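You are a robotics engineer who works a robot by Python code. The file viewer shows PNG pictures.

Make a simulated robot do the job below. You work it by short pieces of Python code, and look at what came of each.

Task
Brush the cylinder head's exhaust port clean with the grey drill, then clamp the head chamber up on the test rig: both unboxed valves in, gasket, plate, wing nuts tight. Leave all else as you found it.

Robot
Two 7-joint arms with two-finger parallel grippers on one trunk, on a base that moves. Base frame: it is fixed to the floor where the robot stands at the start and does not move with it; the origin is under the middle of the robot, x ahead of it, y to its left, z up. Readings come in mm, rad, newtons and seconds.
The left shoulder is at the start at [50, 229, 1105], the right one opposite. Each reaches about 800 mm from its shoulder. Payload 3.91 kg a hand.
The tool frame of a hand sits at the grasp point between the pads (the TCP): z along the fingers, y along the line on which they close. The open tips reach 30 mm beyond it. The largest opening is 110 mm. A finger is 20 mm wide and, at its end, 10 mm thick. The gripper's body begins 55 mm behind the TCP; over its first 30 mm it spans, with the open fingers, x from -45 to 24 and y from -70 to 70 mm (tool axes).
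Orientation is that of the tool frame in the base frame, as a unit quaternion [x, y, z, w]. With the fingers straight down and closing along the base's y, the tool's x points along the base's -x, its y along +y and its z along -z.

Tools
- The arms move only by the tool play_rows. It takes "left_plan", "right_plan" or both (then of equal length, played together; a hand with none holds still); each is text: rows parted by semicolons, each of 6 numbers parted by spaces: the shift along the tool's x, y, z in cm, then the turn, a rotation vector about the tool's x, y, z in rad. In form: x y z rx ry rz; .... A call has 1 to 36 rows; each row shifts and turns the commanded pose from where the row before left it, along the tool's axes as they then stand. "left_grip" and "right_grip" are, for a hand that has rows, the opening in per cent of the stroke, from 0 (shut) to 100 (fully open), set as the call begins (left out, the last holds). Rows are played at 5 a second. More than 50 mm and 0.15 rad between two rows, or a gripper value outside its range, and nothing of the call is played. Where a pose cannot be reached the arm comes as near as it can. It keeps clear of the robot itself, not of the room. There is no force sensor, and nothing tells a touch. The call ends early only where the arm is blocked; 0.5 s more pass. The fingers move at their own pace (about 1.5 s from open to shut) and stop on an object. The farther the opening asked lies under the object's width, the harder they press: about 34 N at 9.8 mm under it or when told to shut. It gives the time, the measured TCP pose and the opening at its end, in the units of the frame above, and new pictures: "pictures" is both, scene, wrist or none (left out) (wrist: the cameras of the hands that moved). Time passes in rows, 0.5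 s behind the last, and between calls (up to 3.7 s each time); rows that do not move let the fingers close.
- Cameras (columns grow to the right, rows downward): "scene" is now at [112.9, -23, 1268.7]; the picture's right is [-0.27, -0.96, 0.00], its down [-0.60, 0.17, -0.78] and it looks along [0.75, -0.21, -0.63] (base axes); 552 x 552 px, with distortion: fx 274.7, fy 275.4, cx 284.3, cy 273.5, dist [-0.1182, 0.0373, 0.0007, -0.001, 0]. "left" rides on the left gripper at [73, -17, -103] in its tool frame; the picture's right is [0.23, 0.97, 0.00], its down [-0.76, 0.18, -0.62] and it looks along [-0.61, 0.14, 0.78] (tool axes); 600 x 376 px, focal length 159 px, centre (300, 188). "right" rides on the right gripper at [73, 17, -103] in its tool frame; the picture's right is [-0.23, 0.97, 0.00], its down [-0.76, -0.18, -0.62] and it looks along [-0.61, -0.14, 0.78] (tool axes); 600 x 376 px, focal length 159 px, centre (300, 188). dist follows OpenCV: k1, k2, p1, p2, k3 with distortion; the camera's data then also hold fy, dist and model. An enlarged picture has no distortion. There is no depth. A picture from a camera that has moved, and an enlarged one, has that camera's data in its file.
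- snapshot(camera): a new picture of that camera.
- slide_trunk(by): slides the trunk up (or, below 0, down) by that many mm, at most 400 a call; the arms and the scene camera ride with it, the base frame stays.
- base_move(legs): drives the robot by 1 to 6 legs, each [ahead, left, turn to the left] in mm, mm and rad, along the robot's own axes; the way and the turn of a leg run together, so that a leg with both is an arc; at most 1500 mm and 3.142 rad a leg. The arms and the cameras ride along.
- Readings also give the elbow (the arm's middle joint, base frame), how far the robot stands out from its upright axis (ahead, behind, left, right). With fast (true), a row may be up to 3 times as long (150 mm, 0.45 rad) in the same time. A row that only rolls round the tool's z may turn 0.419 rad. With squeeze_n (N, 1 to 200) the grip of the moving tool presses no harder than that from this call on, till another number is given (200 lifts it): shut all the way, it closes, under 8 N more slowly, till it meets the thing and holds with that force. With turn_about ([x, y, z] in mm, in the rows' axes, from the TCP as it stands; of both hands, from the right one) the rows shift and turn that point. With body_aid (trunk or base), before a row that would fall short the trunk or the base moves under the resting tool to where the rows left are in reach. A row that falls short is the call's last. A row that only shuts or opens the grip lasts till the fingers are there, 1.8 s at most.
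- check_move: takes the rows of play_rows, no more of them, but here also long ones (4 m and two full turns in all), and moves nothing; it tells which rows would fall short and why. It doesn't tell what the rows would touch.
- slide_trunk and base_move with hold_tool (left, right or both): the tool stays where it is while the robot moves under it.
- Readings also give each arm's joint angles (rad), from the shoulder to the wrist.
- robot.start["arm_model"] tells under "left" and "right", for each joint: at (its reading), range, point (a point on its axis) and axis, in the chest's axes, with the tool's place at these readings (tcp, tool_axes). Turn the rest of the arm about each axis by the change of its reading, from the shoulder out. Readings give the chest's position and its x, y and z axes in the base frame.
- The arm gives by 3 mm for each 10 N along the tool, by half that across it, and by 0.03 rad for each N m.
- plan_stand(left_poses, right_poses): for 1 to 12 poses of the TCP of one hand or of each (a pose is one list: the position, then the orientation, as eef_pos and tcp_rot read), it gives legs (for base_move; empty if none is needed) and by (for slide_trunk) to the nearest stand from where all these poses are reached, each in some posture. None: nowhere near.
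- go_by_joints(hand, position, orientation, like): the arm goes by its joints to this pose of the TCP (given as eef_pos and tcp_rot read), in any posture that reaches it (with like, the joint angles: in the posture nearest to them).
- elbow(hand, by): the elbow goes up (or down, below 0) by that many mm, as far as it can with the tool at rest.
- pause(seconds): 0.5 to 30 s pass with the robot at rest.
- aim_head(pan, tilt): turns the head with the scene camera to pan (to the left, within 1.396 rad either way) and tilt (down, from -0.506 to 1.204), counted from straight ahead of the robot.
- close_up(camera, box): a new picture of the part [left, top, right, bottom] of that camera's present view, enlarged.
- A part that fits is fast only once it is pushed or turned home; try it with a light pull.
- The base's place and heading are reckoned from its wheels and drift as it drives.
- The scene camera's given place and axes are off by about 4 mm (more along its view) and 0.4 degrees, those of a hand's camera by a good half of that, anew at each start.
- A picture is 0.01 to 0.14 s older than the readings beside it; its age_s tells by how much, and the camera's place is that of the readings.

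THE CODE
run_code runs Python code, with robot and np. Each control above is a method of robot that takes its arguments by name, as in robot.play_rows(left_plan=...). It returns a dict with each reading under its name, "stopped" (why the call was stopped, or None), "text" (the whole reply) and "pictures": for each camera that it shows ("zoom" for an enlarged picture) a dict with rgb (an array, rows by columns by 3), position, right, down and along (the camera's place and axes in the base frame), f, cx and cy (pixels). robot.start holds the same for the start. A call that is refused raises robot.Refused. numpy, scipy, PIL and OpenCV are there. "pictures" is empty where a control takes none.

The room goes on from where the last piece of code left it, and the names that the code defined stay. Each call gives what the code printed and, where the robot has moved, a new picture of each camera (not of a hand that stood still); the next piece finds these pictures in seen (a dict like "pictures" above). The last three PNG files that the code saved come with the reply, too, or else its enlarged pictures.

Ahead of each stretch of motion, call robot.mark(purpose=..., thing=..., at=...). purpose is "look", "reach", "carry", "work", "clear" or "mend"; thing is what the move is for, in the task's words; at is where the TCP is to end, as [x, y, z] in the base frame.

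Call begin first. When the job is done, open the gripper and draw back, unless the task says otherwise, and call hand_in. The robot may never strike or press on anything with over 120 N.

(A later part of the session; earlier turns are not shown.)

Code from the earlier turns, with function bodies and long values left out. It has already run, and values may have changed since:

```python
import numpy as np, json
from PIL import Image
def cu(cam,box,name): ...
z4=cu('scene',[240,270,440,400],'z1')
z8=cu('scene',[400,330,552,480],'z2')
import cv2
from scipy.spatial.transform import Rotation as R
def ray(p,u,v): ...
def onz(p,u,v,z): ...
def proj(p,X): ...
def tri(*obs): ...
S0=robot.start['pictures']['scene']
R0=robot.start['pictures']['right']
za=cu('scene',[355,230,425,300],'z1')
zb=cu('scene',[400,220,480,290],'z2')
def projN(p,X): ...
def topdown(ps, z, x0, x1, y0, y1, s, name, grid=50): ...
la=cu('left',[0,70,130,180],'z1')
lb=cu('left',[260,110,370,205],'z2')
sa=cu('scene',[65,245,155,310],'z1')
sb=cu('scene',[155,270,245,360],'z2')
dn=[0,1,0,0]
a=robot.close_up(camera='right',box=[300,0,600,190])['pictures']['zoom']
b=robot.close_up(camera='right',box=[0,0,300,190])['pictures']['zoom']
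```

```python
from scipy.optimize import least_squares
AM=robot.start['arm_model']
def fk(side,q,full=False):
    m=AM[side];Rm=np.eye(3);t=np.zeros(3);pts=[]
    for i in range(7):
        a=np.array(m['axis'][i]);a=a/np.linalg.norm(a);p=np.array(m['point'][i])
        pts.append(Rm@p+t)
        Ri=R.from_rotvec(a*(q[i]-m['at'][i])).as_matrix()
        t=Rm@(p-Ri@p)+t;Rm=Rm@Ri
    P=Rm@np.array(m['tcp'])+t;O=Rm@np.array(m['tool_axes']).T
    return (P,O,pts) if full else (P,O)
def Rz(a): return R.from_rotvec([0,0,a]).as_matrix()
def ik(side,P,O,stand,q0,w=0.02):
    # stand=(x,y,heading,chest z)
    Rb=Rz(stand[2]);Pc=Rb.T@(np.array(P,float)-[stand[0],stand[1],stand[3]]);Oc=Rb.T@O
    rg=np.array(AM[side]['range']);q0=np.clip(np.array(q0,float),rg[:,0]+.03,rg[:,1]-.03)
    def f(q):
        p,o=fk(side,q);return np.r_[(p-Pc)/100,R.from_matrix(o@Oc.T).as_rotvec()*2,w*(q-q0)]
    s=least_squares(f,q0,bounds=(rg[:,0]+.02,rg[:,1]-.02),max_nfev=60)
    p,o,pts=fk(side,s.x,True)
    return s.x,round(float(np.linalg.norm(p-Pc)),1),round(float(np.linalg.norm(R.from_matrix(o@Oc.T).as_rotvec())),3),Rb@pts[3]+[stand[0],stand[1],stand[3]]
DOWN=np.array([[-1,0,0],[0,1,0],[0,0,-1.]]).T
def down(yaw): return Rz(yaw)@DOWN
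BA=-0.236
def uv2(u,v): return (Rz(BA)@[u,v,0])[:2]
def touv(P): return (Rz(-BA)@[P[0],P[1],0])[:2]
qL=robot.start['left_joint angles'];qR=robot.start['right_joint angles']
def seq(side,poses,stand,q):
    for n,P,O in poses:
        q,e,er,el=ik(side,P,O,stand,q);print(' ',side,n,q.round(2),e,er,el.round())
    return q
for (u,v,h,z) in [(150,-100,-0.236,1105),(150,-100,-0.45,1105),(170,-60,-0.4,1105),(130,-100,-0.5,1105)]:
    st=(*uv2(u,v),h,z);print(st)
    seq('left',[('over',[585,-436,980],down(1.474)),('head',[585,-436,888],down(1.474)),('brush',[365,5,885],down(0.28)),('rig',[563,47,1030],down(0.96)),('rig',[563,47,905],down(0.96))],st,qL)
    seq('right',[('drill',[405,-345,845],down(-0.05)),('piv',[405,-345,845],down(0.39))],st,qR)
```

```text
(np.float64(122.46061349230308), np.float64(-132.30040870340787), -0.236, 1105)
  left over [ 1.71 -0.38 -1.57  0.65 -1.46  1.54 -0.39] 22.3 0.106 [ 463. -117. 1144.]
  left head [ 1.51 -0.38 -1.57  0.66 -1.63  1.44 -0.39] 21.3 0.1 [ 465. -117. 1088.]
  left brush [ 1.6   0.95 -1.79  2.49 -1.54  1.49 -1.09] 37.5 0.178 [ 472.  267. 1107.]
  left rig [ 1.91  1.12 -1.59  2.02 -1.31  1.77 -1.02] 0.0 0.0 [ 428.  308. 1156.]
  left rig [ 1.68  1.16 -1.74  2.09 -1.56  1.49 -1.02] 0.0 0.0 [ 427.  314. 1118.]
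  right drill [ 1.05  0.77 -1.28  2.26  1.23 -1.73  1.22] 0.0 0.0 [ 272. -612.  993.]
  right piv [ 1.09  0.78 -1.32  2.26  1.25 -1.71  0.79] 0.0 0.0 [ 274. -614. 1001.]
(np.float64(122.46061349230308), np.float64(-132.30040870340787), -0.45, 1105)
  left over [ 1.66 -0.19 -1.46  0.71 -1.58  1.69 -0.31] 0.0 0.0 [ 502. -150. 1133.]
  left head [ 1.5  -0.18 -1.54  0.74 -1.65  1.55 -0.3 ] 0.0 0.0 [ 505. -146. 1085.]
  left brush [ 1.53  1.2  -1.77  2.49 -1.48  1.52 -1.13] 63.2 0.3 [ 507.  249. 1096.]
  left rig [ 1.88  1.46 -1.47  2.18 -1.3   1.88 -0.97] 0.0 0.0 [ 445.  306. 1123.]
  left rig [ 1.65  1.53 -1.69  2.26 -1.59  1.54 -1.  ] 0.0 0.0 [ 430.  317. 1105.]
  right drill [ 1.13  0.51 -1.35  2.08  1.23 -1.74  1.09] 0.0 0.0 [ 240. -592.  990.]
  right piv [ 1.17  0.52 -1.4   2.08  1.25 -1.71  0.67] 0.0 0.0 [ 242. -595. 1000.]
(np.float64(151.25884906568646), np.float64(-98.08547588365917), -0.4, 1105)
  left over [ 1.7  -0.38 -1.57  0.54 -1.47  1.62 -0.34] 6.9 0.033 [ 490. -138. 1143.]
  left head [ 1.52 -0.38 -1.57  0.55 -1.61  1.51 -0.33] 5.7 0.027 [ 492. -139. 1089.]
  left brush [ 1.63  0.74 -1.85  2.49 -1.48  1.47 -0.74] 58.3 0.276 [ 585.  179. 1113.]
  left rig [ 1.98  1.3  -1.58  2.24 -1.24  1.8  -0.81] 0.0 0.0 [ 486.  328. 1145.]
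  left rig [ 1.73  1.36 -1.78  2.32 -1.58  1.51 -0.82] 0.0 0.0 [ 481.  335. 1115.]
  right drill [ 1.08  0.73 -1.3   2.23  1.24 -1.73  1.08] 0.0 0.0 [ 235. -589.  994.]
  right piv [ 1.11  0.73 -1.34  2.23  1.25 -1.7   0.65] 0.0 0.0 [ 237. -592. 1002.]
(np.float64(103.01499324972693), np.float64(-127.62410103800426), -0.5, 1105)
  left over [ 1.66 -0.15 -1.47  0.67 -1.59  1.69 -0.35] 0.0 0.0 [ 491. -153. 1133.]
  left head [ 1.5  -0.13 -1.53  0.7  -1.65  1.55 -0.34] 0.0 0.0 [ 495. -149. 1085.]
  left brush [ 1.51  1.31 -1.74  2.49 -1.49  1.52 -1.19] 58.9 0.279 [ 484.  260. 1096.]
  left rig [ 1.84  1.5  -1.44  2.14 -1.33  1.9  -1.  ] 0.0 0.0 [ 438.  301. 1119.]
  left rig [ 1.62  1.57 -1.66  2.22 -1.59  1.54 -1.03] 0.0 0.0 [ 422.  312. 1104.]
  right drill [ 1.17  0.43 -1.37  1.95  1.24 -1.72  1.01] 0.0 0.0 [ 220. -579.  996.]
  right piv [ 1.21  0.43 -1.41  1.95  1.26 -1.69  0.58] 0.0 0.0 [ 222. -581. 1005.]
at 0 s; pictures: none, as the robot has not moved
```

```python
def Ry(a): return R.from_rotvec([0,a,0]).as_matrix()
def Rx(a): return R.from_rotvec([a,0,0]).as_matrix()
def tilt(yaw,fw): return Rz(yaw)@Ry(-fw)@DOWN   # fw>0: fingers point forward
for st in [(20,-300,-0.25,1105),(40,-270,-0.3,1105),(50,-290,-0.236,1105)]:
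    print(st,touv(st))
    seq('left',[('over',[585,-436,960],down(1.474)),('head',[585,-436,888],down(1.474)),('brush',[505,-110,920],down(-0.157)),('rig',[563,47,1030],down(0.96)),('rig',[563,47,905],down(0.96))],st,qL)
    seq('right',[('pre',[360,-345,920],tilt(-0.1,0.5)),('drill',[400,-345,845],tilt(-0.1,0.5)),('lift',[385,-445,890],tilt(-0.1,0.5)),('roll',[410,-445,940],tilt(-0.1,-0.3))],st,qR)
print(tilt(0,0.5))
```

```text
(20, -300, -0.25, 1105) [  89.59  -287.008]
  left over [ 1.61  0.   -1.47  0.8  -1.61  1.67 -0.61] 0.0 0.0 [ 420. -186. 1120.]
  left head [ 1.5   0.01 -1.52  0.82 -1.66  1.56 -0.61] 0.0 0.0 [ 420. -185. 1083.]
  left brush [ 1.51  1.14 -1.48  1.93 -1.58  1.61 -2.26] 0.0 0.0 [ 336.  138. 1098.]
  left rig [ 1.71  1.27 -1.38  1.5  -1.55  1.89 -1.69] 0.0 0.0 [ 303.  164. 1124.]
  left rig [ 1.49  1.32 -1.5   1.57 -1.59  1.56 -1.68] 0.0 0.0 [ 290.  173. 1099.]
  right pre [ 1.17  0.11 -1.35  2.15  0.78 -1.99  1.59] 0.0 0.0 [ 287. -620.  988.]
  right drill [ 1.1   0.16 -1.49  1.97  0.63 -1.75  1.51] 0.0 0.0 [ 272. -631.  966.]
  right lift [ 1.15  0.49 -1.35  2.24  0.77 -1.75  1.42] 0.0 0.0 [ 232. -723.  994.]
  right roll [ 1.34  0.29 -1.22  1.56  1.62 -1.99  1.15] 0.0 0.0 [ 282. -675. 1043.]
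(40, -270, -0.3, 1105) [ 102.021 -253.163]
  left over [ 1.61  0.02 -1.47  0.88 -1.61  1.68 -0.51] 0.0 0.0 [ 448. -170. 1119.]
  left head [ 1.49  0.03 -1.52  0.89 -1.66  1.56 -0.5 ] 0.0 0.0 [ 448. -169. 1082.]
  left brush [ 1.51  1.17 -1.48  2.04 -1.58  1.61 -2.13] 0.0 0.0 [ 370.  158. 1098.]
  left rig [ 1.7   1.36 -1.36  1.67 -1.51  1.91 -1.56] 0.0 0.0 [ 322.  196. 1120.]
  left rig [ 1.49  1.42 -1.51  1.74 -1.59  1.55 -1.56] 0.0 0.0 [ 307.  205. 1101.]
  right pre [ 1.16  0.17 -1.35  2.24  0.79 -1.99  1.58] 0.0 0.0 [ 283. -619.  986.]
  right drill [ 1.09  0.22 -1.49  2.07  0.63 -1.74  1.49] 0.0 0.0 [ 266. -630.  964.]
  right lift [ 1.14  0.56 -1.35  2.3   0.79 -1.71  1.37] 0.0 0.0 [ 215. -720.  996.]
  right roll [ 1.35  0.33 -1.23  1.62  1.64 -1.99  1.12] 0.0 0.0 [ 275. -670. 1045.]
(50, -290, -0.236, 1105) [ 116.421 -270.271]
  left over [ 1.61  0.   -1.47  0.93 -1.6   1.68 -0.5 ] 0.0 0.0 [ 449. -170. 1119.]
  left head [ 1.49  0.01 -1.52  0.94 -1.66  1.56 -0.5 ] 0.0 0.0 [ 449. -168. 1082.]
  left brush [ 1.51  1.14 -1.48  2.04 -1.58  1.61 -2.17] 0.0 0.0 [ 359.  152. 1097.]
  left rig [ 1.7   1.31 -1.37  1.64 -1.51  1.9  -1.6 ] 0.0 0.0 [ 315.  185. 1122.]
  left rig [ 1.49  1.37 -1.5   1.71 -1.59  1.56 -1.6 ] 0.0 0.0 [ 301.  194. 1100.]
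  right pre [ 1.24  0.16 -1.42  2.27  0.86 -1.99  1.75] 0.1 0.0 [ 324. -621. 1007.]
  right drill [ 1.17  0.21 -1.58  2.1   0.68 -1.75  1.65] 0.0 0.0 [ 309. -635.  984.]
  right lift [ 1.24  0.58 -1.46  2.36  0.81 -1.72  1.54] 0.0 0.0 [ 259. -732. 1018.]
  right roll [ 1.31  0.38 -1.2   1.72  1.66 -1.99  1.23] 0.0 0.0 [ 301. -687. 1036.]
[[-0.878  0.     0.479]
 [ 0.     1.     0.   ]
 [-0.479  0.    -0.878]]
at 0 s; pictures: none, as the robot has not moved
```

```python
LAST=dict(robot.start)
def note(r):
    global LAST
    LAST=r
    if r.get('stopped'): print('STOPPED:',r['stopped'])
    return r
def leg_to(x,y,h):
    x0,y0,h0=LAST['robot x, y, heading'];th=h-h0
    d=(Rz(-h0)@[x-x0,y-y0,0])[:2]
    V=np.eye(2) if abs(th)<1e-6 else np.array([[np.sin(th),-(1-np.cos(th))],[1-np.cos(th),np.sin(th)]])/th
    a=np.linalg.solve(V,d);return [float(a[0]),float(a[1]),float(th)]
robot.mark(purpose='reach',thing='cylinder head',at=[585,-436,888])
leg=leg_to(5,-300,-0.27);print(leg)
r=note(robot.base_move(legs=[leg]))
print(r['text'])
r=note(robot.aim_head(pan=0.0,tilt=0.75))
S1=r['pictures']['scene'];print({a:b for a,b in S1.items() if a!='rgb'})
```

```text
[48.14706103102458, -296.72100577484395, -0.269]
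STOPPED: stopped in leg 1: the robot was blocked (the scanner: something stands in the base's way); the commanded pose is now the measured one
clock: 3.2
left_eef_pos: [486.2, -51.1, 996.0]
left_tcp_rot: [0.016, 1.0, 0.0, 0.001]
left_gripper_width: 110.1
left_joint angles: [1.649, 0.201, -1.417, 1.396, -1.524, 1.751, -1.936]
left_elbow: [369.1, 220.6, 1132.2]
right_eef_pos: [208.2, -591.4, 1004.5]
right_tcp_rot: [0.017, 1.0, -0.001, 0.0]
right_gripper_width: 110.1
right_joint angles: [1.031, 2.143, -1.004, 1.969, 1.869, -1.553, -0.096]
right_elbow: [-83.6, -531.8, 1192.2]
trunk travel left (down, up): [-325.0, 178.0]
robot x, y, heading: [7.3, -35.8, -0.032]
stands out: [526.0, 295.0, 334.0, 617.0]
chest position: [6.3, -38.4, 1105.5]
chest axes: [[0.9995, -0.0328, 0.0], [0.0328, 0.9995, 0.0], [0.0, 0.0, 1.0]]
head pan, tilt: [-0.269, 0.677]
stopped in leg 1: the robot was blocked (the scanner: something stands in the base's way); the commanded pose is now the measured one
{'position': array([ 119. ,  -41.8, 1262.4]), 'right': array([-0.032, -1.   ,  0.   ]), 'down': array([-0.681,  0.022, -0.732]), 'along': array([ 0.731, -0.023, -0.682]), 'f': 274.7, 'cx': 284.3, 'cy': 273.5, 'fy': 275.4, 'dist': array([-0.118,  0.037,  0.001, -0.001,  0.   ]), 'model': 'radial', 'age_s': 0.025}
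at 4 s; pictures: scene, right, left
```

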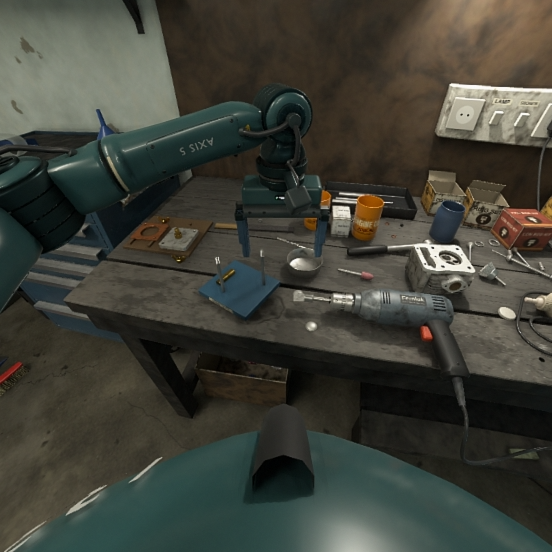

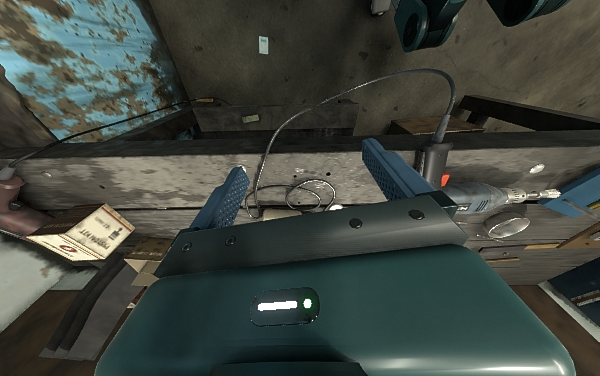

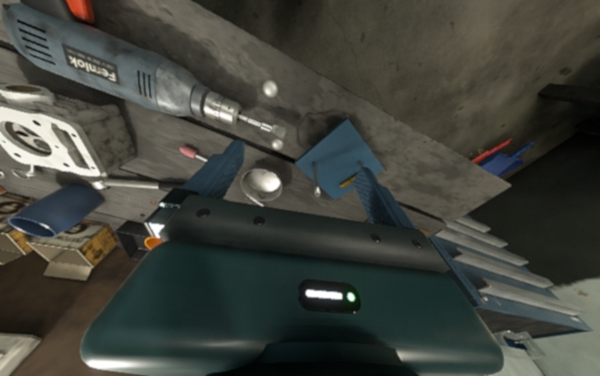

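```python
R1=seen['right'];L1=seen['left']
a=cu('right',[230,0,600,230],'z1')
print('cord',tri((a,300,112),(R0,398,74)))
robot.mark(purpose='look',thing="floor in the base's way",at=LAST['right_eef_pos'])
r=note(robot.aim_head(pan=-1.3,tilt=1.1))
S2=r['pictures']['scene']
```

```text
cord (array([ 238.318, -261.817,  544.997]), [1.0, 1.0])
at 6 s; pictures: scene, z1.png
```

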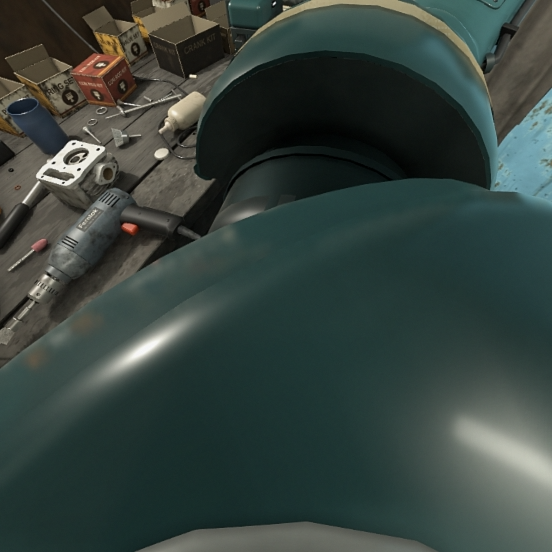

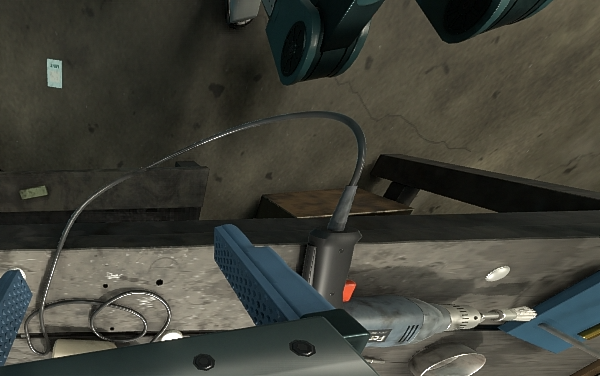

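```python
def dens(pts,n=30):
    pts=np.array(pts,float);return np.concatenate([np.linspace(pts[i],pts[i+1],n,endpoint=False) for i in range(len(pts)-1)])
cs=[(118,208),(134,245),(144,295),(148,350),(158,381),(178,388),(215,378),(280,338),(340,302),(400,273),(470,246),(520,214),(548,178)]
ca=dens([(352,187),(361,160),(360,135),(345,118),(320,113),(280,117),(240,128),(190,146),(140,168),(95,196),(70,225),(55,260)])
for uv in cs:
    res=[tri((z8,*uv),(a,*w)) for w in ca[::3]]
    e=np.array([x[1][0] for x in res]);idx=[i for i in range(len(e)) if e[i]<6 and e[i]<=e[max(0,i-1)] and e[i]<=e[min(len(e)-1,i+1)]]
    print(uv,[(res[i][0].round(),e[i]) for i in idx])
print('card',onz(a,54,73,0))
print('shelf',onz(a,205,167,120),onz(a,0,172,120))
for uv,uv0 in [((287,84),(408,51)),((440,42),(506,26)),((240,25),(380,15)),((292,50),(411,30))]:
    print([onz(a,*uv,z).round() for z in (0,100,200,300,400,500,600,700)])
```

```text
(118, 208) [(array([ 270., -345.,  814.]), np.float64(0.6)), (array([ 553., -914.,   10.]), np.float64(3.0))]
(134, 245) [(array([ 252., -341.,  810.]), np.float64(0.1)), (array([ 475., -844.,   86.]), np.float64(1.9))]
(144, 295) [(array([ 233., -337.,  797.]), np.float64(0.3)), (array([ 384., -729.,  208.]), np.float64(1.1))]
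(148, 350) [(array([ 216., -337.,  770.]), np.float64(0.3)), (array([ 295., -579.,  385.]), np.float64(0.4))]
(158, 381) [(array([ 208., -353.,  735.]), np.float64(0.0)), (array([ 212., -375.,  699.]), np.float64(3.2)), (array([ 213., -380.,  690.]), np.float64(3.3)), (array([ 215., -389.,  676.]), np.float64(3.5)), (array([ 217., -396.,  665.]), np.float64(3.6)), (array([ 245., -477.,  534.]), np.float64(0.3))]
(178, 388) [(array([ 206., -374.,  715.]), np.float64(0.2)), (array([ 206., -376.,  711.]), np.float64(0.2)), (array([ 207., -379.,  707.]), np.float64(0.2)), (array([ 208., -384.,  698.]), np.float64(0.3)), (array([ 209., -387.,  694.]), np.float64(0.3)), (array([ 211., -393.,  684.]), np.float64(0.4)), (array([ 211., -396.,  680.]), np.float64(0.4)), (array([ 213., -403.,  669.]), np.float64(0.5)), (array([ 217., -415.,  650.]), np.float64(0.1)), (array([ 218., -420.,  643.]), np.float64(0.1))]
(215, 378) [(array([ 203., -389.,  728.]), np.float64(0.3)), (array([ 203., -392.,  724.]), np.float64(0.3)), (array([ 204., -395.,  720.]), np.float64(0.3)), (array([ 205., -400.,  712.]), np.float64(0.2)), (array([ 206., -403.,  708.]), np.float64(0.2)), (array([ 207., -406.,  703.]), np.float64(0.2)), (array([ 208., -412.,  694.]), np.float64(0.1)), (array([ 209., -416.,  689.]), np.float64(0.1))]
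(280, 338) [(array([ 196., -385.,  802.]), np.float64(0.1)), (array([ 197., -387.,  799.]), np.float64(0.1)), (array([ 199., -409.,  770.]), np.float64(3.1)), (array([ 199., -411.,  767.]), np.float64(3.1)), (array([ 200., -417.,  760.]), np.float64(3.2)), (array([ 201., -422.,  753.]), np.float64(3.3)), (array([ 203., -428.,  746.]), np.float64(3.4)), (array([ 224., -504.,  648.]), np.float64(0.2))]
(340, 302) [(array([ 194., -396.,  840.]), np.float64(0.1)), (array([ 195., -425.,  805.]), np.float64(5.8)), (array([ 196., -430.,  800.]), np.float64(5.9)), (array([ 231., -560.,  651.]), np.float64(0.5))]
(400, 273) [(array([ 191., -407.,  870.]), np.float64(0.3)), (array([ 226., -576.,  695.]), np.float64(0.1))]
(470, 246) [(array([ 187., -423.,  895.]), np.float64(0.1)), (array([ 217., -581.,  747.]), np.float64(0.2))]
(520, 214) [(array([ 188., -433.,  918.]), np.float64(0.2)), (array([ 221., -612.,  764.]), np.float64(0.4))]
(548, 178) [(array([ 192., -440.,  935.]), np.float64(0.2)), (array([ 229., -632.,  781.]), np.float64(0.2))]
card [  24.735 -737.749    0.   ]
shelf [ 393.717 -315.333  120.   ] [  225.722 -1002.013   120.   ]
[array([246., -15.,   0.]), array([236., -65., 100.]), array([ 226., -116.,  200.]), array([ 216., -166.,  300.]), array([ 206., -216.,  400.]), array([ 196., -266.,  500.]), array([ 186., -317.,  600.]), array([ 176., -367.,  700.])]
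[array([262., 418.,   0.]), array([251., 328., 100.]), array([239., 239., 200.]), array([228., 150., 300.]), array([216.,  60., 400.]), array([205., -29., 500.]), array([ 193., -118.,  600.]), array([ 182., -208.,  700.])]
[array([  69., -168.,    0.]), array([  75., -204.,  100.]), array([  81., -241.,  200.]), array([  87., -277.,  300.]), array([  93., -314.,  400.]), array([  99., -350.,  500.]), array([ 105., -386.,  600.]), array([ 111., -423.,  700.])]
[array([165., -12.,   0.]), array([162., -62., 100.]), array([ 160., -113.,  200.]), array([ 157., -164.,  300.]), array([ 154., -214.,  400.]), array([ 152., -265.,  500.]), array([ 149., -315.,  600.]), array([ 146., -366.,  700.])]
at 6 s; pictures: none, as the robot has not moved
```

```python
from scipy.spatial.transform import Slerp
def meas(side,r=None):
    r=r or LAST
    return np.array(r[side+'_eef_pos'],float),R.from_quat(r[side+'_tcp_rot']).as_matrix()
CMD={}
def sync(side=None):
    for s in ([side] if side else ['left','right']): CMD[s]=meas(s)
sync()
def path(side,wps,n=None,vmax=40.,wmax=0.13,blend=True):
    """poses along waypoints [(P,O)...] with eased timing and rounded corners"""
    P0,O0=CMD[side];Ps=[P0]+[np.array(w[0],float) for w in wps];Os=[O0]+[w[1] for w in wps]
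    d=[max(np.linalg.norm(Ps[i+1]-Ps[i])/vmax,np.linalg.norm(R.from_matrix(Os[i].T@Os[i+1]).as_rotvec())/wmax,1e-3) for i in range(len(wps))]
    T=np.r_[0,np.cumsum(d)];tot=T[-1]
    if n is None: n=max(1,int(np.ceil(tot+(2 if tot>2 else 1 if tot>0.6 else 0))))
    w=np.ones(n)
    if n>=5: w[0]=w[-1]=0.3;w[1]=w[-2]=0.7
    elif n>=3: w[0]=w[-1]=0.55
    s=np.clip(np.cumsum(w)/w.sum()*tot,0,tot)
    sl=Slerp(T,R.from_matrix(np.array(Os)))
    P=np.stack([np.interp(s,T,np.array(Ps)[:,k]) for k in range(3)],1)
    return [(P[i],sl(s[i]).as_matrix()) for i in range(n)]
def rows_of(side,poses):
    P,O=CMD[side];out=[]
    for Pn,On in poses:
        t=O.T@(Pn-P)/10;rv=R.from_matrix(O.T@On).as_rotvec()
        out.append(' '.join('%.4f'%x for x in t)+' '+' '.join('%.5f'%x for x in rv));P,O=Pn,On
    return '; '.join(out)
def state(sides=('left','right')):
    for s in sides:
        P,O=meas(s);Pc,Oc=CMD[s]
        print(s,'pos',P,'dP',(P-Pc).round(1),'dR',R.from_matrix(O@Oc.T).as_rotvec().round(4),'w',LAST[s+'_gripper_width'],'q',np.round(LAST[s+'_joint angles'],2))
def play(left=None,right=None,lg=None,rg=None,pics=None,quiet=False,**kw):
    """left/right: lists of poses"""
    n=max(len(left or []),len(right or []));a={}
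    for s,ps,g in (('left',left,lg),('right',right,rg)):
        if ps:
            ps=list(ps)+[ps[-1]]*(n-len(ps));a[s+'_plan']=rows_of(s,ps)
            if g is not None: a[s+'_grip']=float(g)
    if pics: a['pictures']=pics
    r=note(robot.play_rows(**a,**kw))
    for s,ps in (('left',left),('right',right)):
        if ps: CMD[s]=(np.array(ps[-1][0]),np.array(ps[-1][1]))
    if r.get('stopped'): print(r['text'])
    if not quiet: state([s for s,ps in (('left',left),('right',right)) if ps])
    return r
def chk(left=None,right=None):
    a={}
    n=max(len(left or []),len(right or []))
    for s,ps in (('left',left),('right',right)):
        if ps: a[s+'_plan']=rows_of(s,list(ps)+[ps[-1]]*(n-len(ps)))
    print(robot.check_move(**a)['text'])
P,O=CMD['right']
pr=path('right',[(P+[-20,0,10],Ry(0.4)@O)])
chk(right=pr)
robot.mark(purpose='look',thing="floor in the base's way",at=list(P+[-20,0,10]))
r=play(right=pr,pics='wrist');print(r['text'])
```

```text
every row is in reach
right pos [ 188.7 -592.3 1014.8] dP [ 0.5 -1.   0.3] dR [ 0.005  0.001 -0.   ] w 110.1 q [ 0.64  2.08 -0.75  1.86  1.91 -1.82 -0.07]
clock: 7.7
left_eef_pos: [486.2, -51.1, 995.9]
left_tcp_rot: [0.016, 1.0, 0.0, 0.001]
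left_gripper_width: 110.1
left_joint angles: [1.646, 0.201, -1.419, 1.398, -1.525, 1.747, -1.936]
left_elbow: [370.4, 218.4, 1131.5]
right_eef_pos: [188.7, -592.3, 1014.8]
right_tcp_rot: [0.016, 0.98, -0.002, -0.199]
right_gripper_width: 110.1
right_joint angles: [0.639, 2.082, -0.75, 1.861, 1.909, -1.817, -0.073]
right_elbow: [-33.7, -542.8, 1223.9]
right joints allow a turn about the tool's z of: [3.316, -2.967]
trunk travel left (down, up): [-325.0, 178.0]
robot x, y, heading: [7.3, -35.8, -0.032]
stands out: [526.0, 295.0, 334.0, 618.0]
chest position: [5.9, -38.4, 1105.6]
chest axes: [[0.9995, -0.0328, -0.0001], [0.0328, 0.9995, 0.0], [0.0001, 0.0, 1.0]]
head pan, tilt: [-1.3, 1.101]
at 8 s; pictures: scene, right
```

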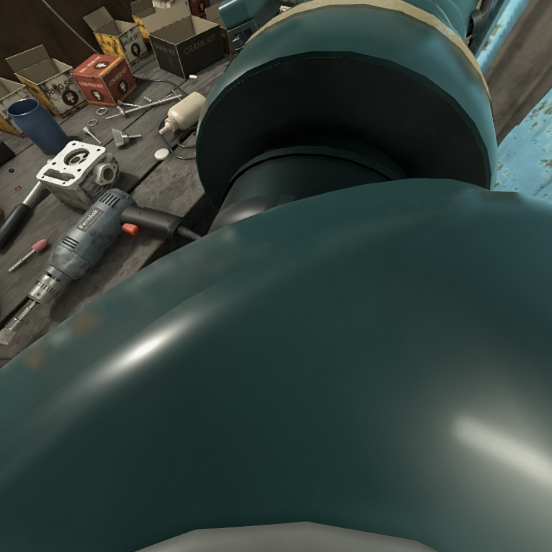

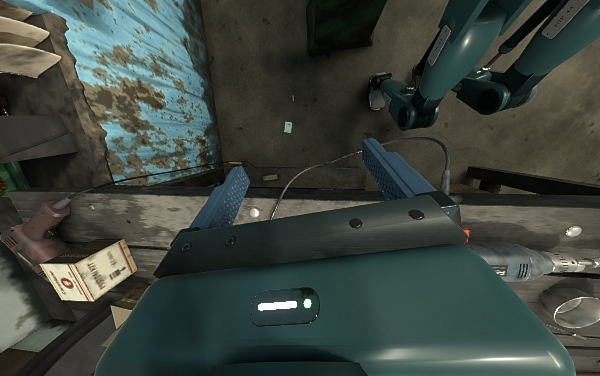

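```python
R2=seen['right']
c=cu('right',[280,0,600,200],'z1')
im=np.clip((c['rgb']/255.)**0.55*255,0,255).astype(np.uint8);Image.fromarray(im).save('z1.png')
o=topdown([R2],0,-700,600,-1300,600,0.55,'z2',100)
Image.fromarray(np.clip((o/255.)**0.55*255,0,255).astype(np.uint8)).save('z2.png')
```

```text
at 8 s; pictures: z1.png, z2.png
```

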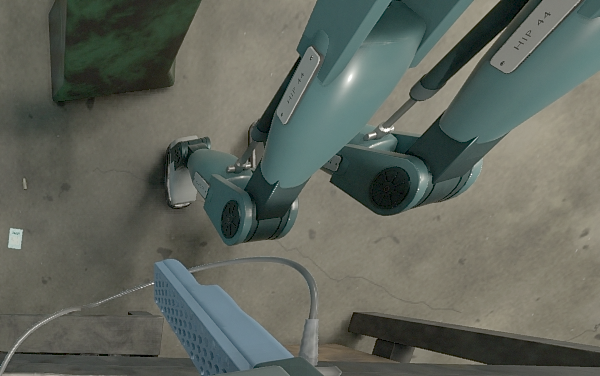

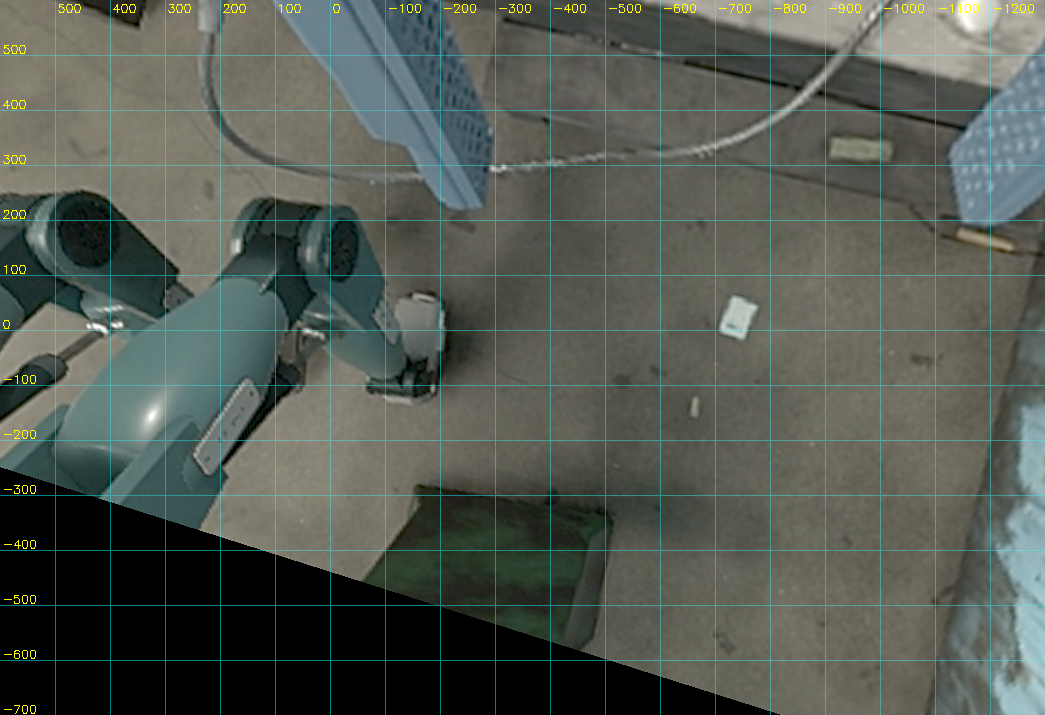

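```python
def legs_to(wps):
    x0,y0,h0=LAST['robot x, y, heading'];out=[]
    for x,y,h in wps:
        th=h-h0;d=(Rz(-h0)@[x-x0,y-y0,0])[:2]
        V=np.eye(2) if abs(th)<1e-6 else np.array([[np.sin(th),-(1-np.cos(th))],[1-np.cos(th),np.sin(th)]])/th
        a=np.linalg.solve(V,d);out.append([float(a[0]),float(a[1]),float(th)]);x0,y0,h0=x,y,h
    return out
st=(70,-275,-0.27,1105)
seq('left',[('over',[585,-436,960],down(1.474)),('head',[585,-436,888],down(1.474)),('brush',[505,-110,920],down(-0.157)),('rig',[563,47,1030],down(0.96)),('rig',[563,47,905],down(0.96))],st,qL)
seq('right',[('pre',[360,-345,920],tilt(-0.1,0.5)),('drill',[400,-345,845],tilt(-0.1,0.5)),('lift',[385,-445,890],tilt(-0.1,0.5)),('roll',[410,-445,940],tilt(-0.1,-0.3))],st,qR)
robot.mark(purpose='reach',thing='cylinder head',at=[585,-436,888])
r=note(robot.aim_head(pan=0.0,tilt=0.8))
r=note(robot.base_move(legs=legs_to([(85,-60,-0.1),(70,-275,-0.27)])))
print(r['text']);sync()
```

```text
left over [ 1.6   0.04 -1.46  1.04 -1.6   1.68 -0.4 ] 0.0 0.0 [ 476. -158. 1117.]
  left head [ 1.49  0.05 -1.52  1.04 -1.66  1.57 -0.4 ] 0.0 0.0 [ 476. -156. 1081.]
  left brush [ 1.5   1.18 -1.48  2.14 -1.57  1.61 -2.07] 0.0 0.0 [ 385.  165. 1098.]
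  left rig [ 1.7   1.4  -1.34  1.77 -1.48  1.91 -1.52] 0.0 0.0 [ 328.  205. 1118.]
  left rig [ 1.48  1.46 -1.51  1.84 -1.59  1.55 -1.53] 0.0 0.0 [ 313.  213. 1102.]
  right pre [ 1.25  0.17 -1.44  2.34  0.88 -1.99  1.78] 0.1 0.0 [ 331. -620. 1011.]
  right drill [ 1.18  0.24 -1.61  2.17  0.68 -1.75  1.68] 0.0 0.0 [ 316. -636.  988.]
  right lift [ 1.26  0.61 -1.49  2.42  0.82 -1.7   1.55] 0.0 0.0 [ 258. -733. 1026.]
  right roll [ 1.31  0.41 -1.2   1.79  1.68 -1.98  1.24] 0.0 0.0 [ 302. -688. 1036.]
clock: 13.0
left_eef_pos: [533.0, -400.8, 996.9]
left_tcp_rot: [0.137, 0.991, 0.001, 0.0]
left_gripper_width: 110.1
left_joint angles: [1.646, 0.201, -1.419, 1.398, -1.525, 1.747, -1.936]
left_elbow: [485.4, -108.4, 1132.3]
right_eef_pos: [113.9, -854.2, 1014.4]
right_tcp_rot: [0.134, 0.971, 0.021, -0.197]
right_gripper_width: 110.1
right_joint angles: [0.641, 2.082, -0.75, 1.861, 1.908, -1.817, -0.073]
right_elbow: [-90.9, -755.6, 1226.5]
trunk travel left (down, up): [-326.0, 177.0]
robot x, y, heading: [74.1, -272.6, -0.273]
stands out: [526.0, 295.0, 334.0, 618.0]
chest position: [69.8, -272.2, 1106.9]
chest axes: [[0.9624, -0.2717, 0.0], [0.2717, 0.9624, 0.0002], [0.0, -0.0002, 1.0]]
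head pan, tilt: [0.002, 0.799]
at 13 s; pictures: scene, right, left
```

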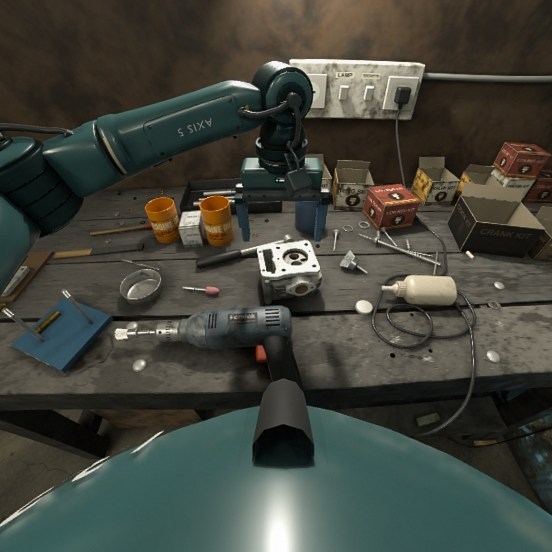

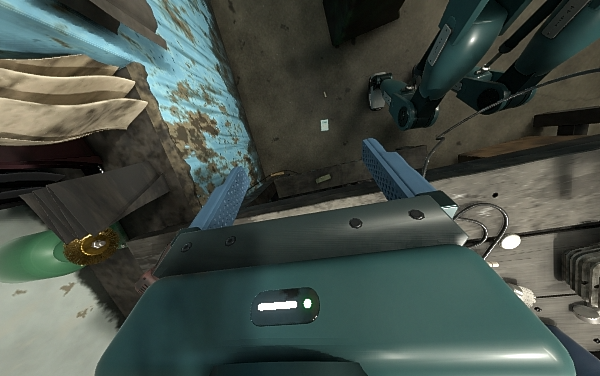

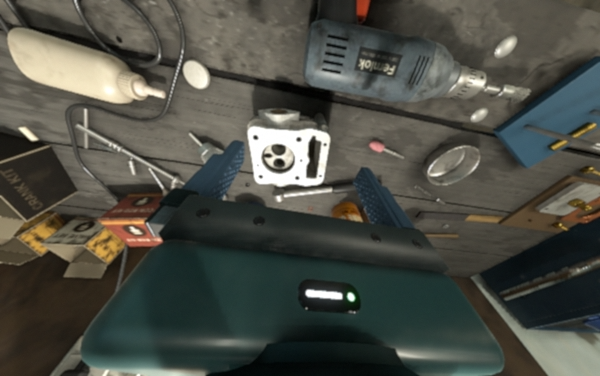

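```python
S3=seen['scene'];L3=seen['left']
h_l1=cu('left',[225,100,355,194],'z1')
h_s1=cu('scene',[245,225,335,315],'z2')
d_l1=cu('left',[290,0,540,125],'z3')
d_s1=robot.close_up(camera='scene',box=[220,295,320,395])['pictures']['zoom']
print(h_l1['f'],h_s1['f'],h_l1['position'],h_s1['position'])
```

```text
637.1 1673.1 [ 458.9 -397.3 1099.3] [ 176.5 -302.9 1259.6]
at 13 s; pictures: z1.png, z2.png, z3.png
```

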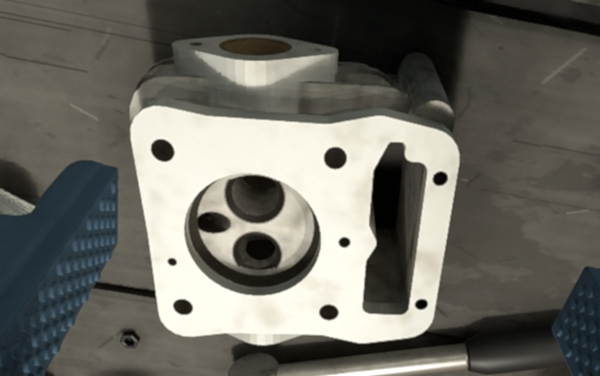

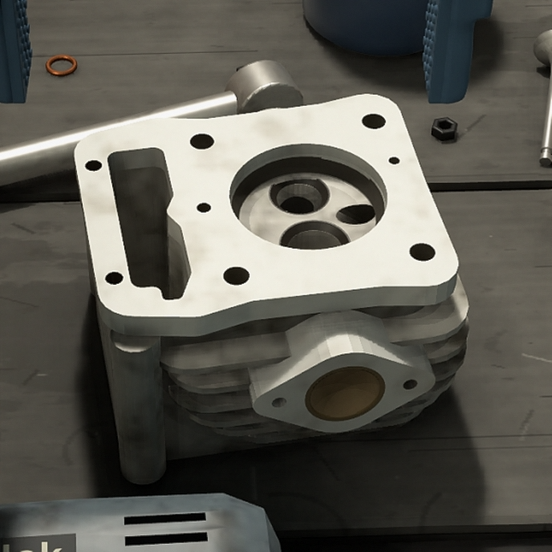

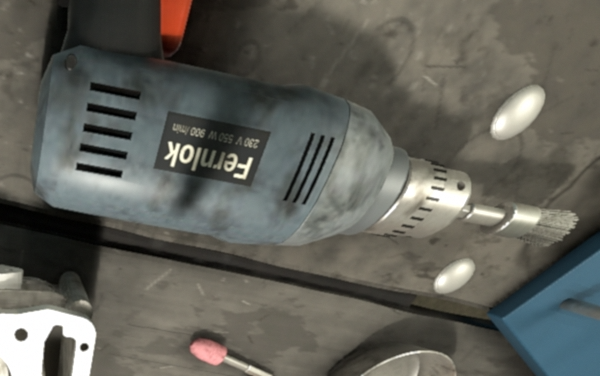

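```python
def blob(p,u,v,r=16,dark=True):
    g=cv2.cvtColor(np.ascontiguousarray(p['rgb']),cv2.COLOR_RGB2GRAY).astype(np.float32)
    u0,v0=max(0,int(u)-r),max(0,int(v)-r);w=g[v0:int(v)+r+1,u0:int(u)+r+1]
    k=4;w=cv2.resize(w,None,fx=k,fy=k,interpolation=cv2.INTER_CUBIC)
    if not dark: w=255-w
    cu_,cv_=int((u-u0+.5)*k),int((v-v0+.5)*k)
    lo=w[cv_-4:cv_+5,cu_-4:cu_+5].mean();hi=np.percentile(w,80)
    m=(w<(lo+hi)/2).astype(np.uint8);n,lab=cv2.connectedComponents(m);l=lab[cv_,cu_]
    ys,xs=np.nonzero(lab==l)
    return (xs.mean()+.5)/k-.5+u0,(ys.mean()+.5)/k-.5+v0,2*np.sqrt(len(xs)/np.pi)/k
PIC={};OBS=[]
def addpic(name,p,cam,stand): PIC[name]=dict(p=p,cam=cam,stand=stand)
def addobs(name,d,refine=0):
    for k,uv in d.items():
        if refine:
            b=blob(PIC[name]['p'],*uv,refine)
            if np.hypot(b[0]-uv[0],b[1]-uv[1])>3: print('check',name,k,uv,b)
            uv=b[:2]
        OBS.append((name,k,float(uv[0]),float(uv[1])))
addpic('h_l1',h_l1,'left',1);addpic('h_s1',h_s1,'scene',1)
addobs('h_l1',dict(nr=(163,150),nl=(335,158),fr=(183,306),fl=(329,312),sn=(440,178),sf=(421,304),mid=(344,242),tiny=(172,262)),16)
addobs('h_s1',dict(nr=(422,252),nl=(236,276),fr=(373,121),fl=(201,141),sn=(114,278),sf=(93,165),mid=(203,207),tiny=(394,160)),18)
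H={}
for k in ['nr','nl','fr','fl','sn','sf','mid','tiny']:
    X,e=tri(*[(PIC[n]['p'],u,v) for n,kk,u,v in OBS if kk==k]);H[k]=X;print(k,X,e)
print(np.linalg.norm(H['nl']-H['fr']),np.linalg.norm(H['nl']-H['fl']),np.linalg.norm(H['nl']-H['nr']))
print('port',tri((h_l1,255,46),(h_s1,345,392)),tri((h_l1,196,44),(h_s1,409,384)),tri((h_l1,317,50),(h_s1,280,401)))
print('far guide',tri((h_l1,259,248),(h_s1,297,203)),'plug',tri((h_l1,214,222),(h_s1,356,214)))
print('nut',tri((h_l1,129,339),(h_s1,445,126)))
zt=np.mean([H[k][2] for k in H])
_=topdown([h_l1],zt,510,660,-520,-350,5,'z1',10)
```

```text
nr [ 541.975 -466.96   873.561] [0.8, 0.8]
nl [ 546.767 -404.511  875.191] [0.8, 0.8]
fr [ 610.531 -473.438  873.144] [0.9, 0.9]
fl [ 613.76  -410.678  876.017] [0.8, 0.8]
sn [ 555.973 -366.172  875.844] [0.7, 0.7]
sf [ 610.905 -371.328  876.651] [0.7, 0.7]
mid [ 580.846 -402.627  875.572] [0.8, 0.8]
tiny [ 588.28  -473.384  873.167] [0.9, 0.9]
93.91989548096531 67.28093496462525 62.654101935820435
port (array([ 515.572, -432.996,  843.013]), [0.8, 0.8]) (array([ 514.295, -455.081,  841.472]), [0.7, 0.7]) (array([ 517.608, -410.603,  843.476]), [1.5, 1.5])
far guide (array([ 591.537, -439.419,  858.687]), [0.8, 0.8]) plug (array([ 576.8  , -456.002,  862.238]), [1.1, 1.1])
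nut (array([ 682.386, -534.751,  798.706]), [0.9, 0.9])
at 13 s; pictures: z1.png
```

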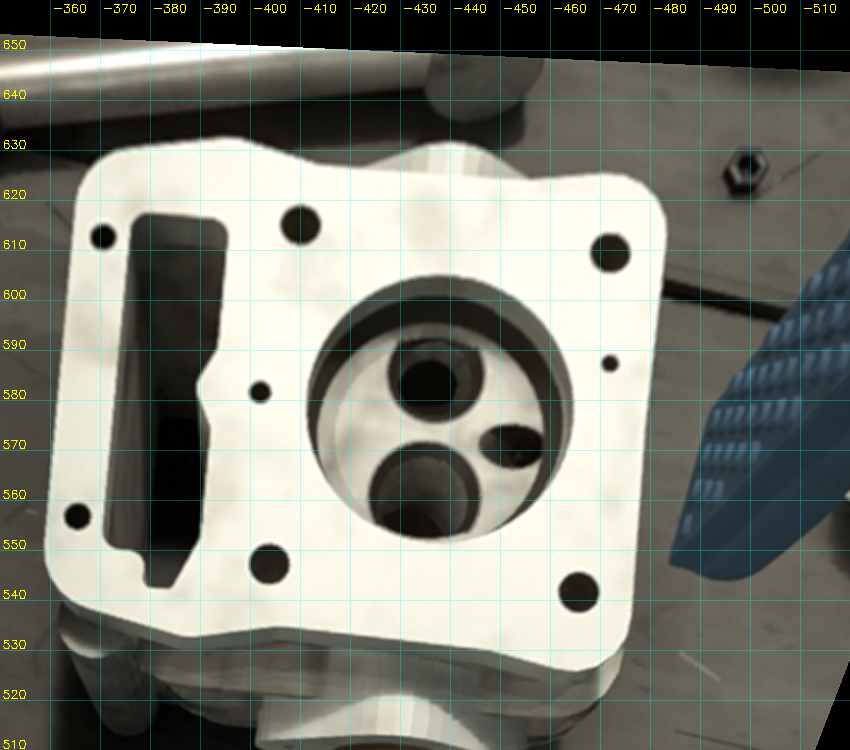

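```python
pl=path('left',[([579,-429,958],down(1.48))])
chk(left=pl)
robot.mark(purpose='reach',thing='cylinder head',at=[579,-429,892])
r=play(left=pl,pics='wrist')
h_l2=cu('left',[215,70,385,200],'z1')
```

```text
every row is in reach
left pos [ 580.3 -429.4  957.8] dP [ 1.3 -0.4 -0.2] dR [-0.003  0.006 -0.003] w 110.1 q [ 1.6   0.08 -1.48  1.1  -1.58  1.67 -0.37]
at 17 s; pictures: scene, left, z1.png
```

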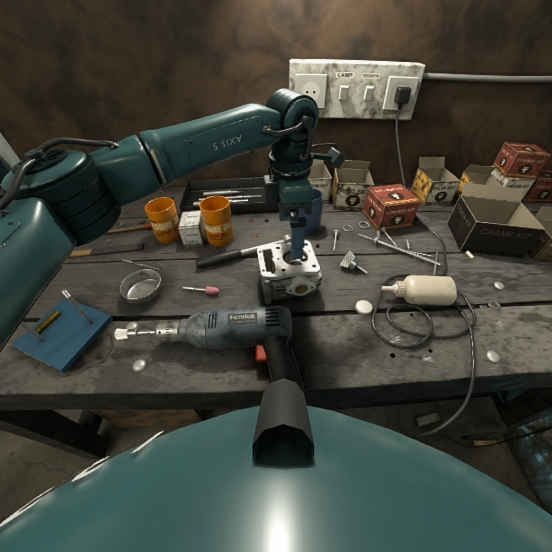

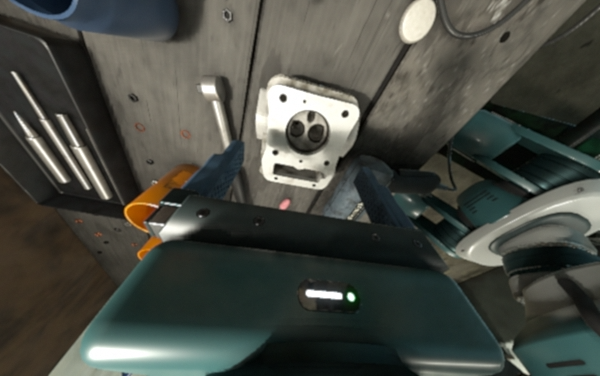

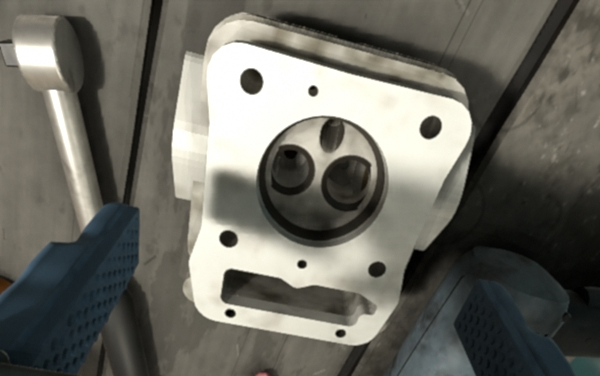

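```python
addpic('h_l2',h_l2,'left',1)
addobs('h_l2',dict(fr=(251,81),nr=(430,127),fl=(228,239),nl=(377,269),sf=(230,313),sn=(340,333),mid=(302,264),tiny=(313,91)),16)
addpic('za',za,'scene',0);addpic('la',la,'left',0);addpic('sb',sb,'scene',0);addpic('lb',lb,'left',0)
addobs('za',dict(fl=(176,167),nl=(270,284),fr=(343,150),nr=(448,264),sf=(76,188),sn=(147,286),mid=(207,225),tiny=(380,185)),20)
addobs('la',dict(sf=(165,300),sn=(78,180),fl=(64,288),mid=(20,220)),18)
addobs('sb',dict(rnl=(27,348),rnr=(361,459),rfr=(531,207),rfl=(235,126)))
addobs('lb',dict(rnl=(466,233),rnr=(306,19),rfr=(110,198),rfl=(283,351)))
MOUNT={c:np.zeros(6) for c in ('left','right','scene')}
def corr(p,m,sd=None,pn=None):
    Rc=np.array([p['right'],p['down'],p['along']]).T
    U,_,Vt=np.linalg.svd(Rc);Rc=U@Vt
    pos=np.array(p['position'])+Rc@m[:3];Rc=Rc@R.from_rotvec(m[3:]).as_matrix()
    if pn is not None: pos=pos+pn[:3];Rc=R.from_rotvec(pn[3:]).as_matrix()@Rc
    if sd is not None:
        Rs=R.from_rotvec(sd[3:]).as_matrix();c0=np.array([0,0,800.]);pos=Rs@(pos-c0)+c0+sd[:3];Rc=Rs@Rc
    q=dict(p);q.update(position=pos,right=Rc[:,0],down=Rc[:,1],along=Rc[:,2]);return q
def C(p,cam): return corr(p,MOUNT[cam])
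SAMEZ=[['nr','nl','fr','fl','sn','sf','mid','tiny'],['rnl','rnr','rfr','rfl']]
EXTRA=[]
PT={};SD={};PN={}
def ba(ref,verbose=True):
    cnt={}
    for n,k,u,v in OBS: cnt.setdefault(k,set()).add(n)
    keys=[k for k in cnt if len(cnt[k])>1 or k in PT];obs=[o for o in OBS if o[1] in keys]
    names=sorted({o[0] for o in obs});stands=sorted({PIC[n]['stand'] for n in names}-{ref})
    pid={n:(PIC[n]['cam'],)+tuple(np.round(PIC[n]['p']['position'],1)) for n in names};pids=sorted(set(pid.values()))
    X0=[PT[k] if k in PT else tri(*[(PIC[n]['p'],u,v) for n,kk,u,v in obs if kk==k])[0] for k in keys]
    cams=['left','right','scene']
    x0=np.r_[np.concatenate([MOUNT[c] for c in cams]),np.zeros(6*len(stands)),np.zeros(6*len(pids)),np.ravel(X0)]
    ki={k:i for i,k in enumerate(keys)}
    grp={n:([ki[o[1]] for o in obs if o[0]==n],np.array([o[2:] for o in obs if o[0]==n])) for n in names}
    def unpack(x):
        m={c:x[6*i:6*i+6] for i,c in enumerate(cams)};o=18
        sd={s:x[o+6*i:o+6*i+6] for i,s in enumerate(stands)};o+=6*len(stands)
        pn={s:x[o+6*i:o+6*i+6] for i,s in enumerate(pids)};o+=6*len(pids)
        return m,sd,pn,x[o:].reshape(-1,3)
    def f(x,rep=False):
        m,sd,pn,X=unpack(x);res=[]
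        for n in names:
            q=corr(PIC[n]['p'],m[PIC[n]['cam']],sd.get(PIC[n]['stand']),pn[pid[n]])
            u,v=projN(q,X[grp[n][0]]);e=np.c_[u,v]-grp[n][1];res.append(e.ravel()/PIC[n].get('sig',0.7))
            if rep: print(n,'rms',np.sqrt((e**2).mean()).round(2),[(keys[i],ee.round(1).tolist()) for i,ee in zip(grp[n][0],e) if abs(ee).max()>2.5],'pn',pn[pid[n]][:3].round(2),(pn[pid[n]][3:]*1e3).round(1))
        for c in cams: res.append(m[c]/(np.array([2.5,2.5,4,.005,.005,.005])*(1 if c=='scene' else 0.6)))
        for s in stands: res.append(sd[s]/np.array([15,15,1,.002,.002,.02]))
        for s in pids: res.append(pn[s]/np.array([.4,.4,.4,.001,.001,.001]))
        for g in SAMEZ:
            z=np.array([X[ki[k],2] for k in g if k in ki])
            if len(z)>1: res.append((z-z.mean())/0.1)
        D={k:X[i] for k,i in ki.items()}
        for e in EXTRA: res.append(np.atleast_1d(e(D)))
        return np.concatenate(res)
    s=least_squares(f,x0,loss='soft_l1',f_scale=2.,x_scale='jac',max_nfev=40)
    m,sd,pn,X=unpack(s.x)
    MOUNT.update({c:m[c].copy() for c in cams});SD.clear();SD.update(sd);PT.update({k:X[i].copy() for k,i in ki.items()})
    for n in names: PIC[n]['q']=corr(PIC[n]['p'],m[PIC[n]['cam']],sd.get(PIC[n]['stand']),pn[pid[n]])
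    if verbose:
        f(s.x,True)
        for c in cams: print(c,m[c][:3].round(2),(m[c][3:]*1e3).round(1))
        for k in sd: print('stand',k,sd[k][:3].round(1),(sd[k][3:]*1e3).round(1))
ba(1)
for k,v in PT.items(): print(k,v)
ch2=cu('left',[257,100,357,163],'z1')
bk=cu('left',[400,100,600,300],'z2')
```

```text
h_l1 rms 0.17 [] pn [-0.04  0.18  0.22] [ 0.3 -0.2  0. ]
h_l2 rms 0.13 [] pn [ 0.11  0.06 -0.21] [-0.1 -0.2  0.1]
h_s1 rms 0.06 [] pn [-0.07 -0.25 -0.03] [-0.6  0.2 -0.7]
la rms 0.1 [] pn [-0.03 -0.23  0.  ] [-0.2  0.2 -0.3]
lb rms 0.79 [] pn [-0.03 -0.23  0.  ] [-0.2  0.2 -0.3]
sb rms 0.52 [] pn [0.03 0.23 0.02] [ 0.5 -0.3  0.8]
za rms 0.11 [] pn [0.03 0.23 0.02] [ 0.5 -0.3  0.8]
left [-2.89 -0.77 -2.35] [ 1.3 -1.5  1.9]
right [-0.  0. -0.] [ 0. -0.  0.]
scene [ 1.09  0.99 -1.3 ] [ 2.1 -0.3 -0.1]
stand 0 [-0.6  0.6  0.1] [ 0.2 -0.4 -0.3]
nr [ 538.666 -468.331  876.774]
nl [ 544.499 -406.482  876.791]
fr [ 606.509 -474.724  876.762]
fl [ 612.326 -412.898  876.775]
sn [ 554.245 -368.186  876.778]
sf [ 610.063 -373.44   876.783]
mid [ 578.948 -404.702  876.768]
tiny [ 584.383 -474.621  876.772]
rnl [550.03  139.74  816.202]
rnr [468.382  26.625 816.239]
rfr [572.245 -46.085 816.23 ]
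rfl [653.084  66.683 816.228]
at 17 s; pictures: z1.png, z2.png
```

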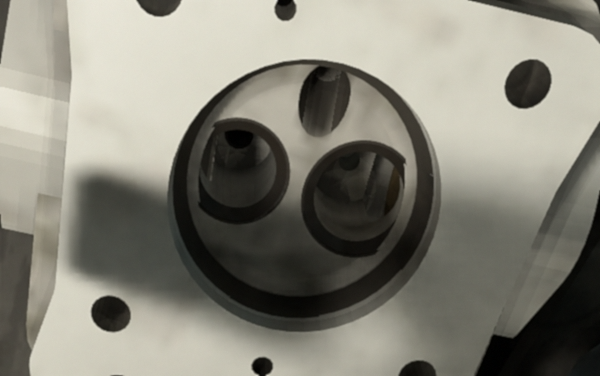

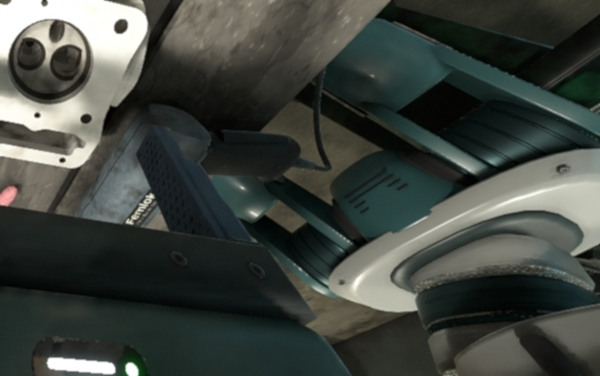

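```python
def show(p,name,box=None,k=2,g=0.6,marks=None):
    im=p['rgb'] if isinstance(p,dict) else p
    if box is None: box=[0,0,im.shape[1],im.shape[0]]
    im=im[box[1]:box[3],box[0]:box[2]]
    im=cv2.resize(np.ascontiguousarray(im),None,fx=k,fy=k,interpolation=cv2.INTER_CUBIC)
    im=np.clip((im/255.)**g*255,0,255).astype(np.uint8)
    for m in (marks or []):
        m=np.atleast_2d(m)
        for X in m:
            uv=proj(p,X) if len(X)==3 else X
            c=(int(round(((uv[0]-box[0]+.5)*k-.5)*16)),int(round(((uv[1]-box[1]+.5)*k-.5)*16)))
            cv2.circle(im,c,20 if len(m)>4 else 36,(255,0,0),-1,cv2.LINE_AA,4)
    Image.fromarray(im).save(name+'.png')
show(ch2,'z1',[160,50,450,340],3,0.5)
ch1=robot.close_up(camera='left',box=[282,112,332,144])['pictures']['zoom'];print(ch1['f'],ch2['f'])
show(ch1,'z2',None,1.5,0.5)
show(h_l1,'z3',[180,165,330,300],5,0.5)
```

```text
1871.4 950.6
at 17 s; pictures: z1.png, z2.png, z3.png
```

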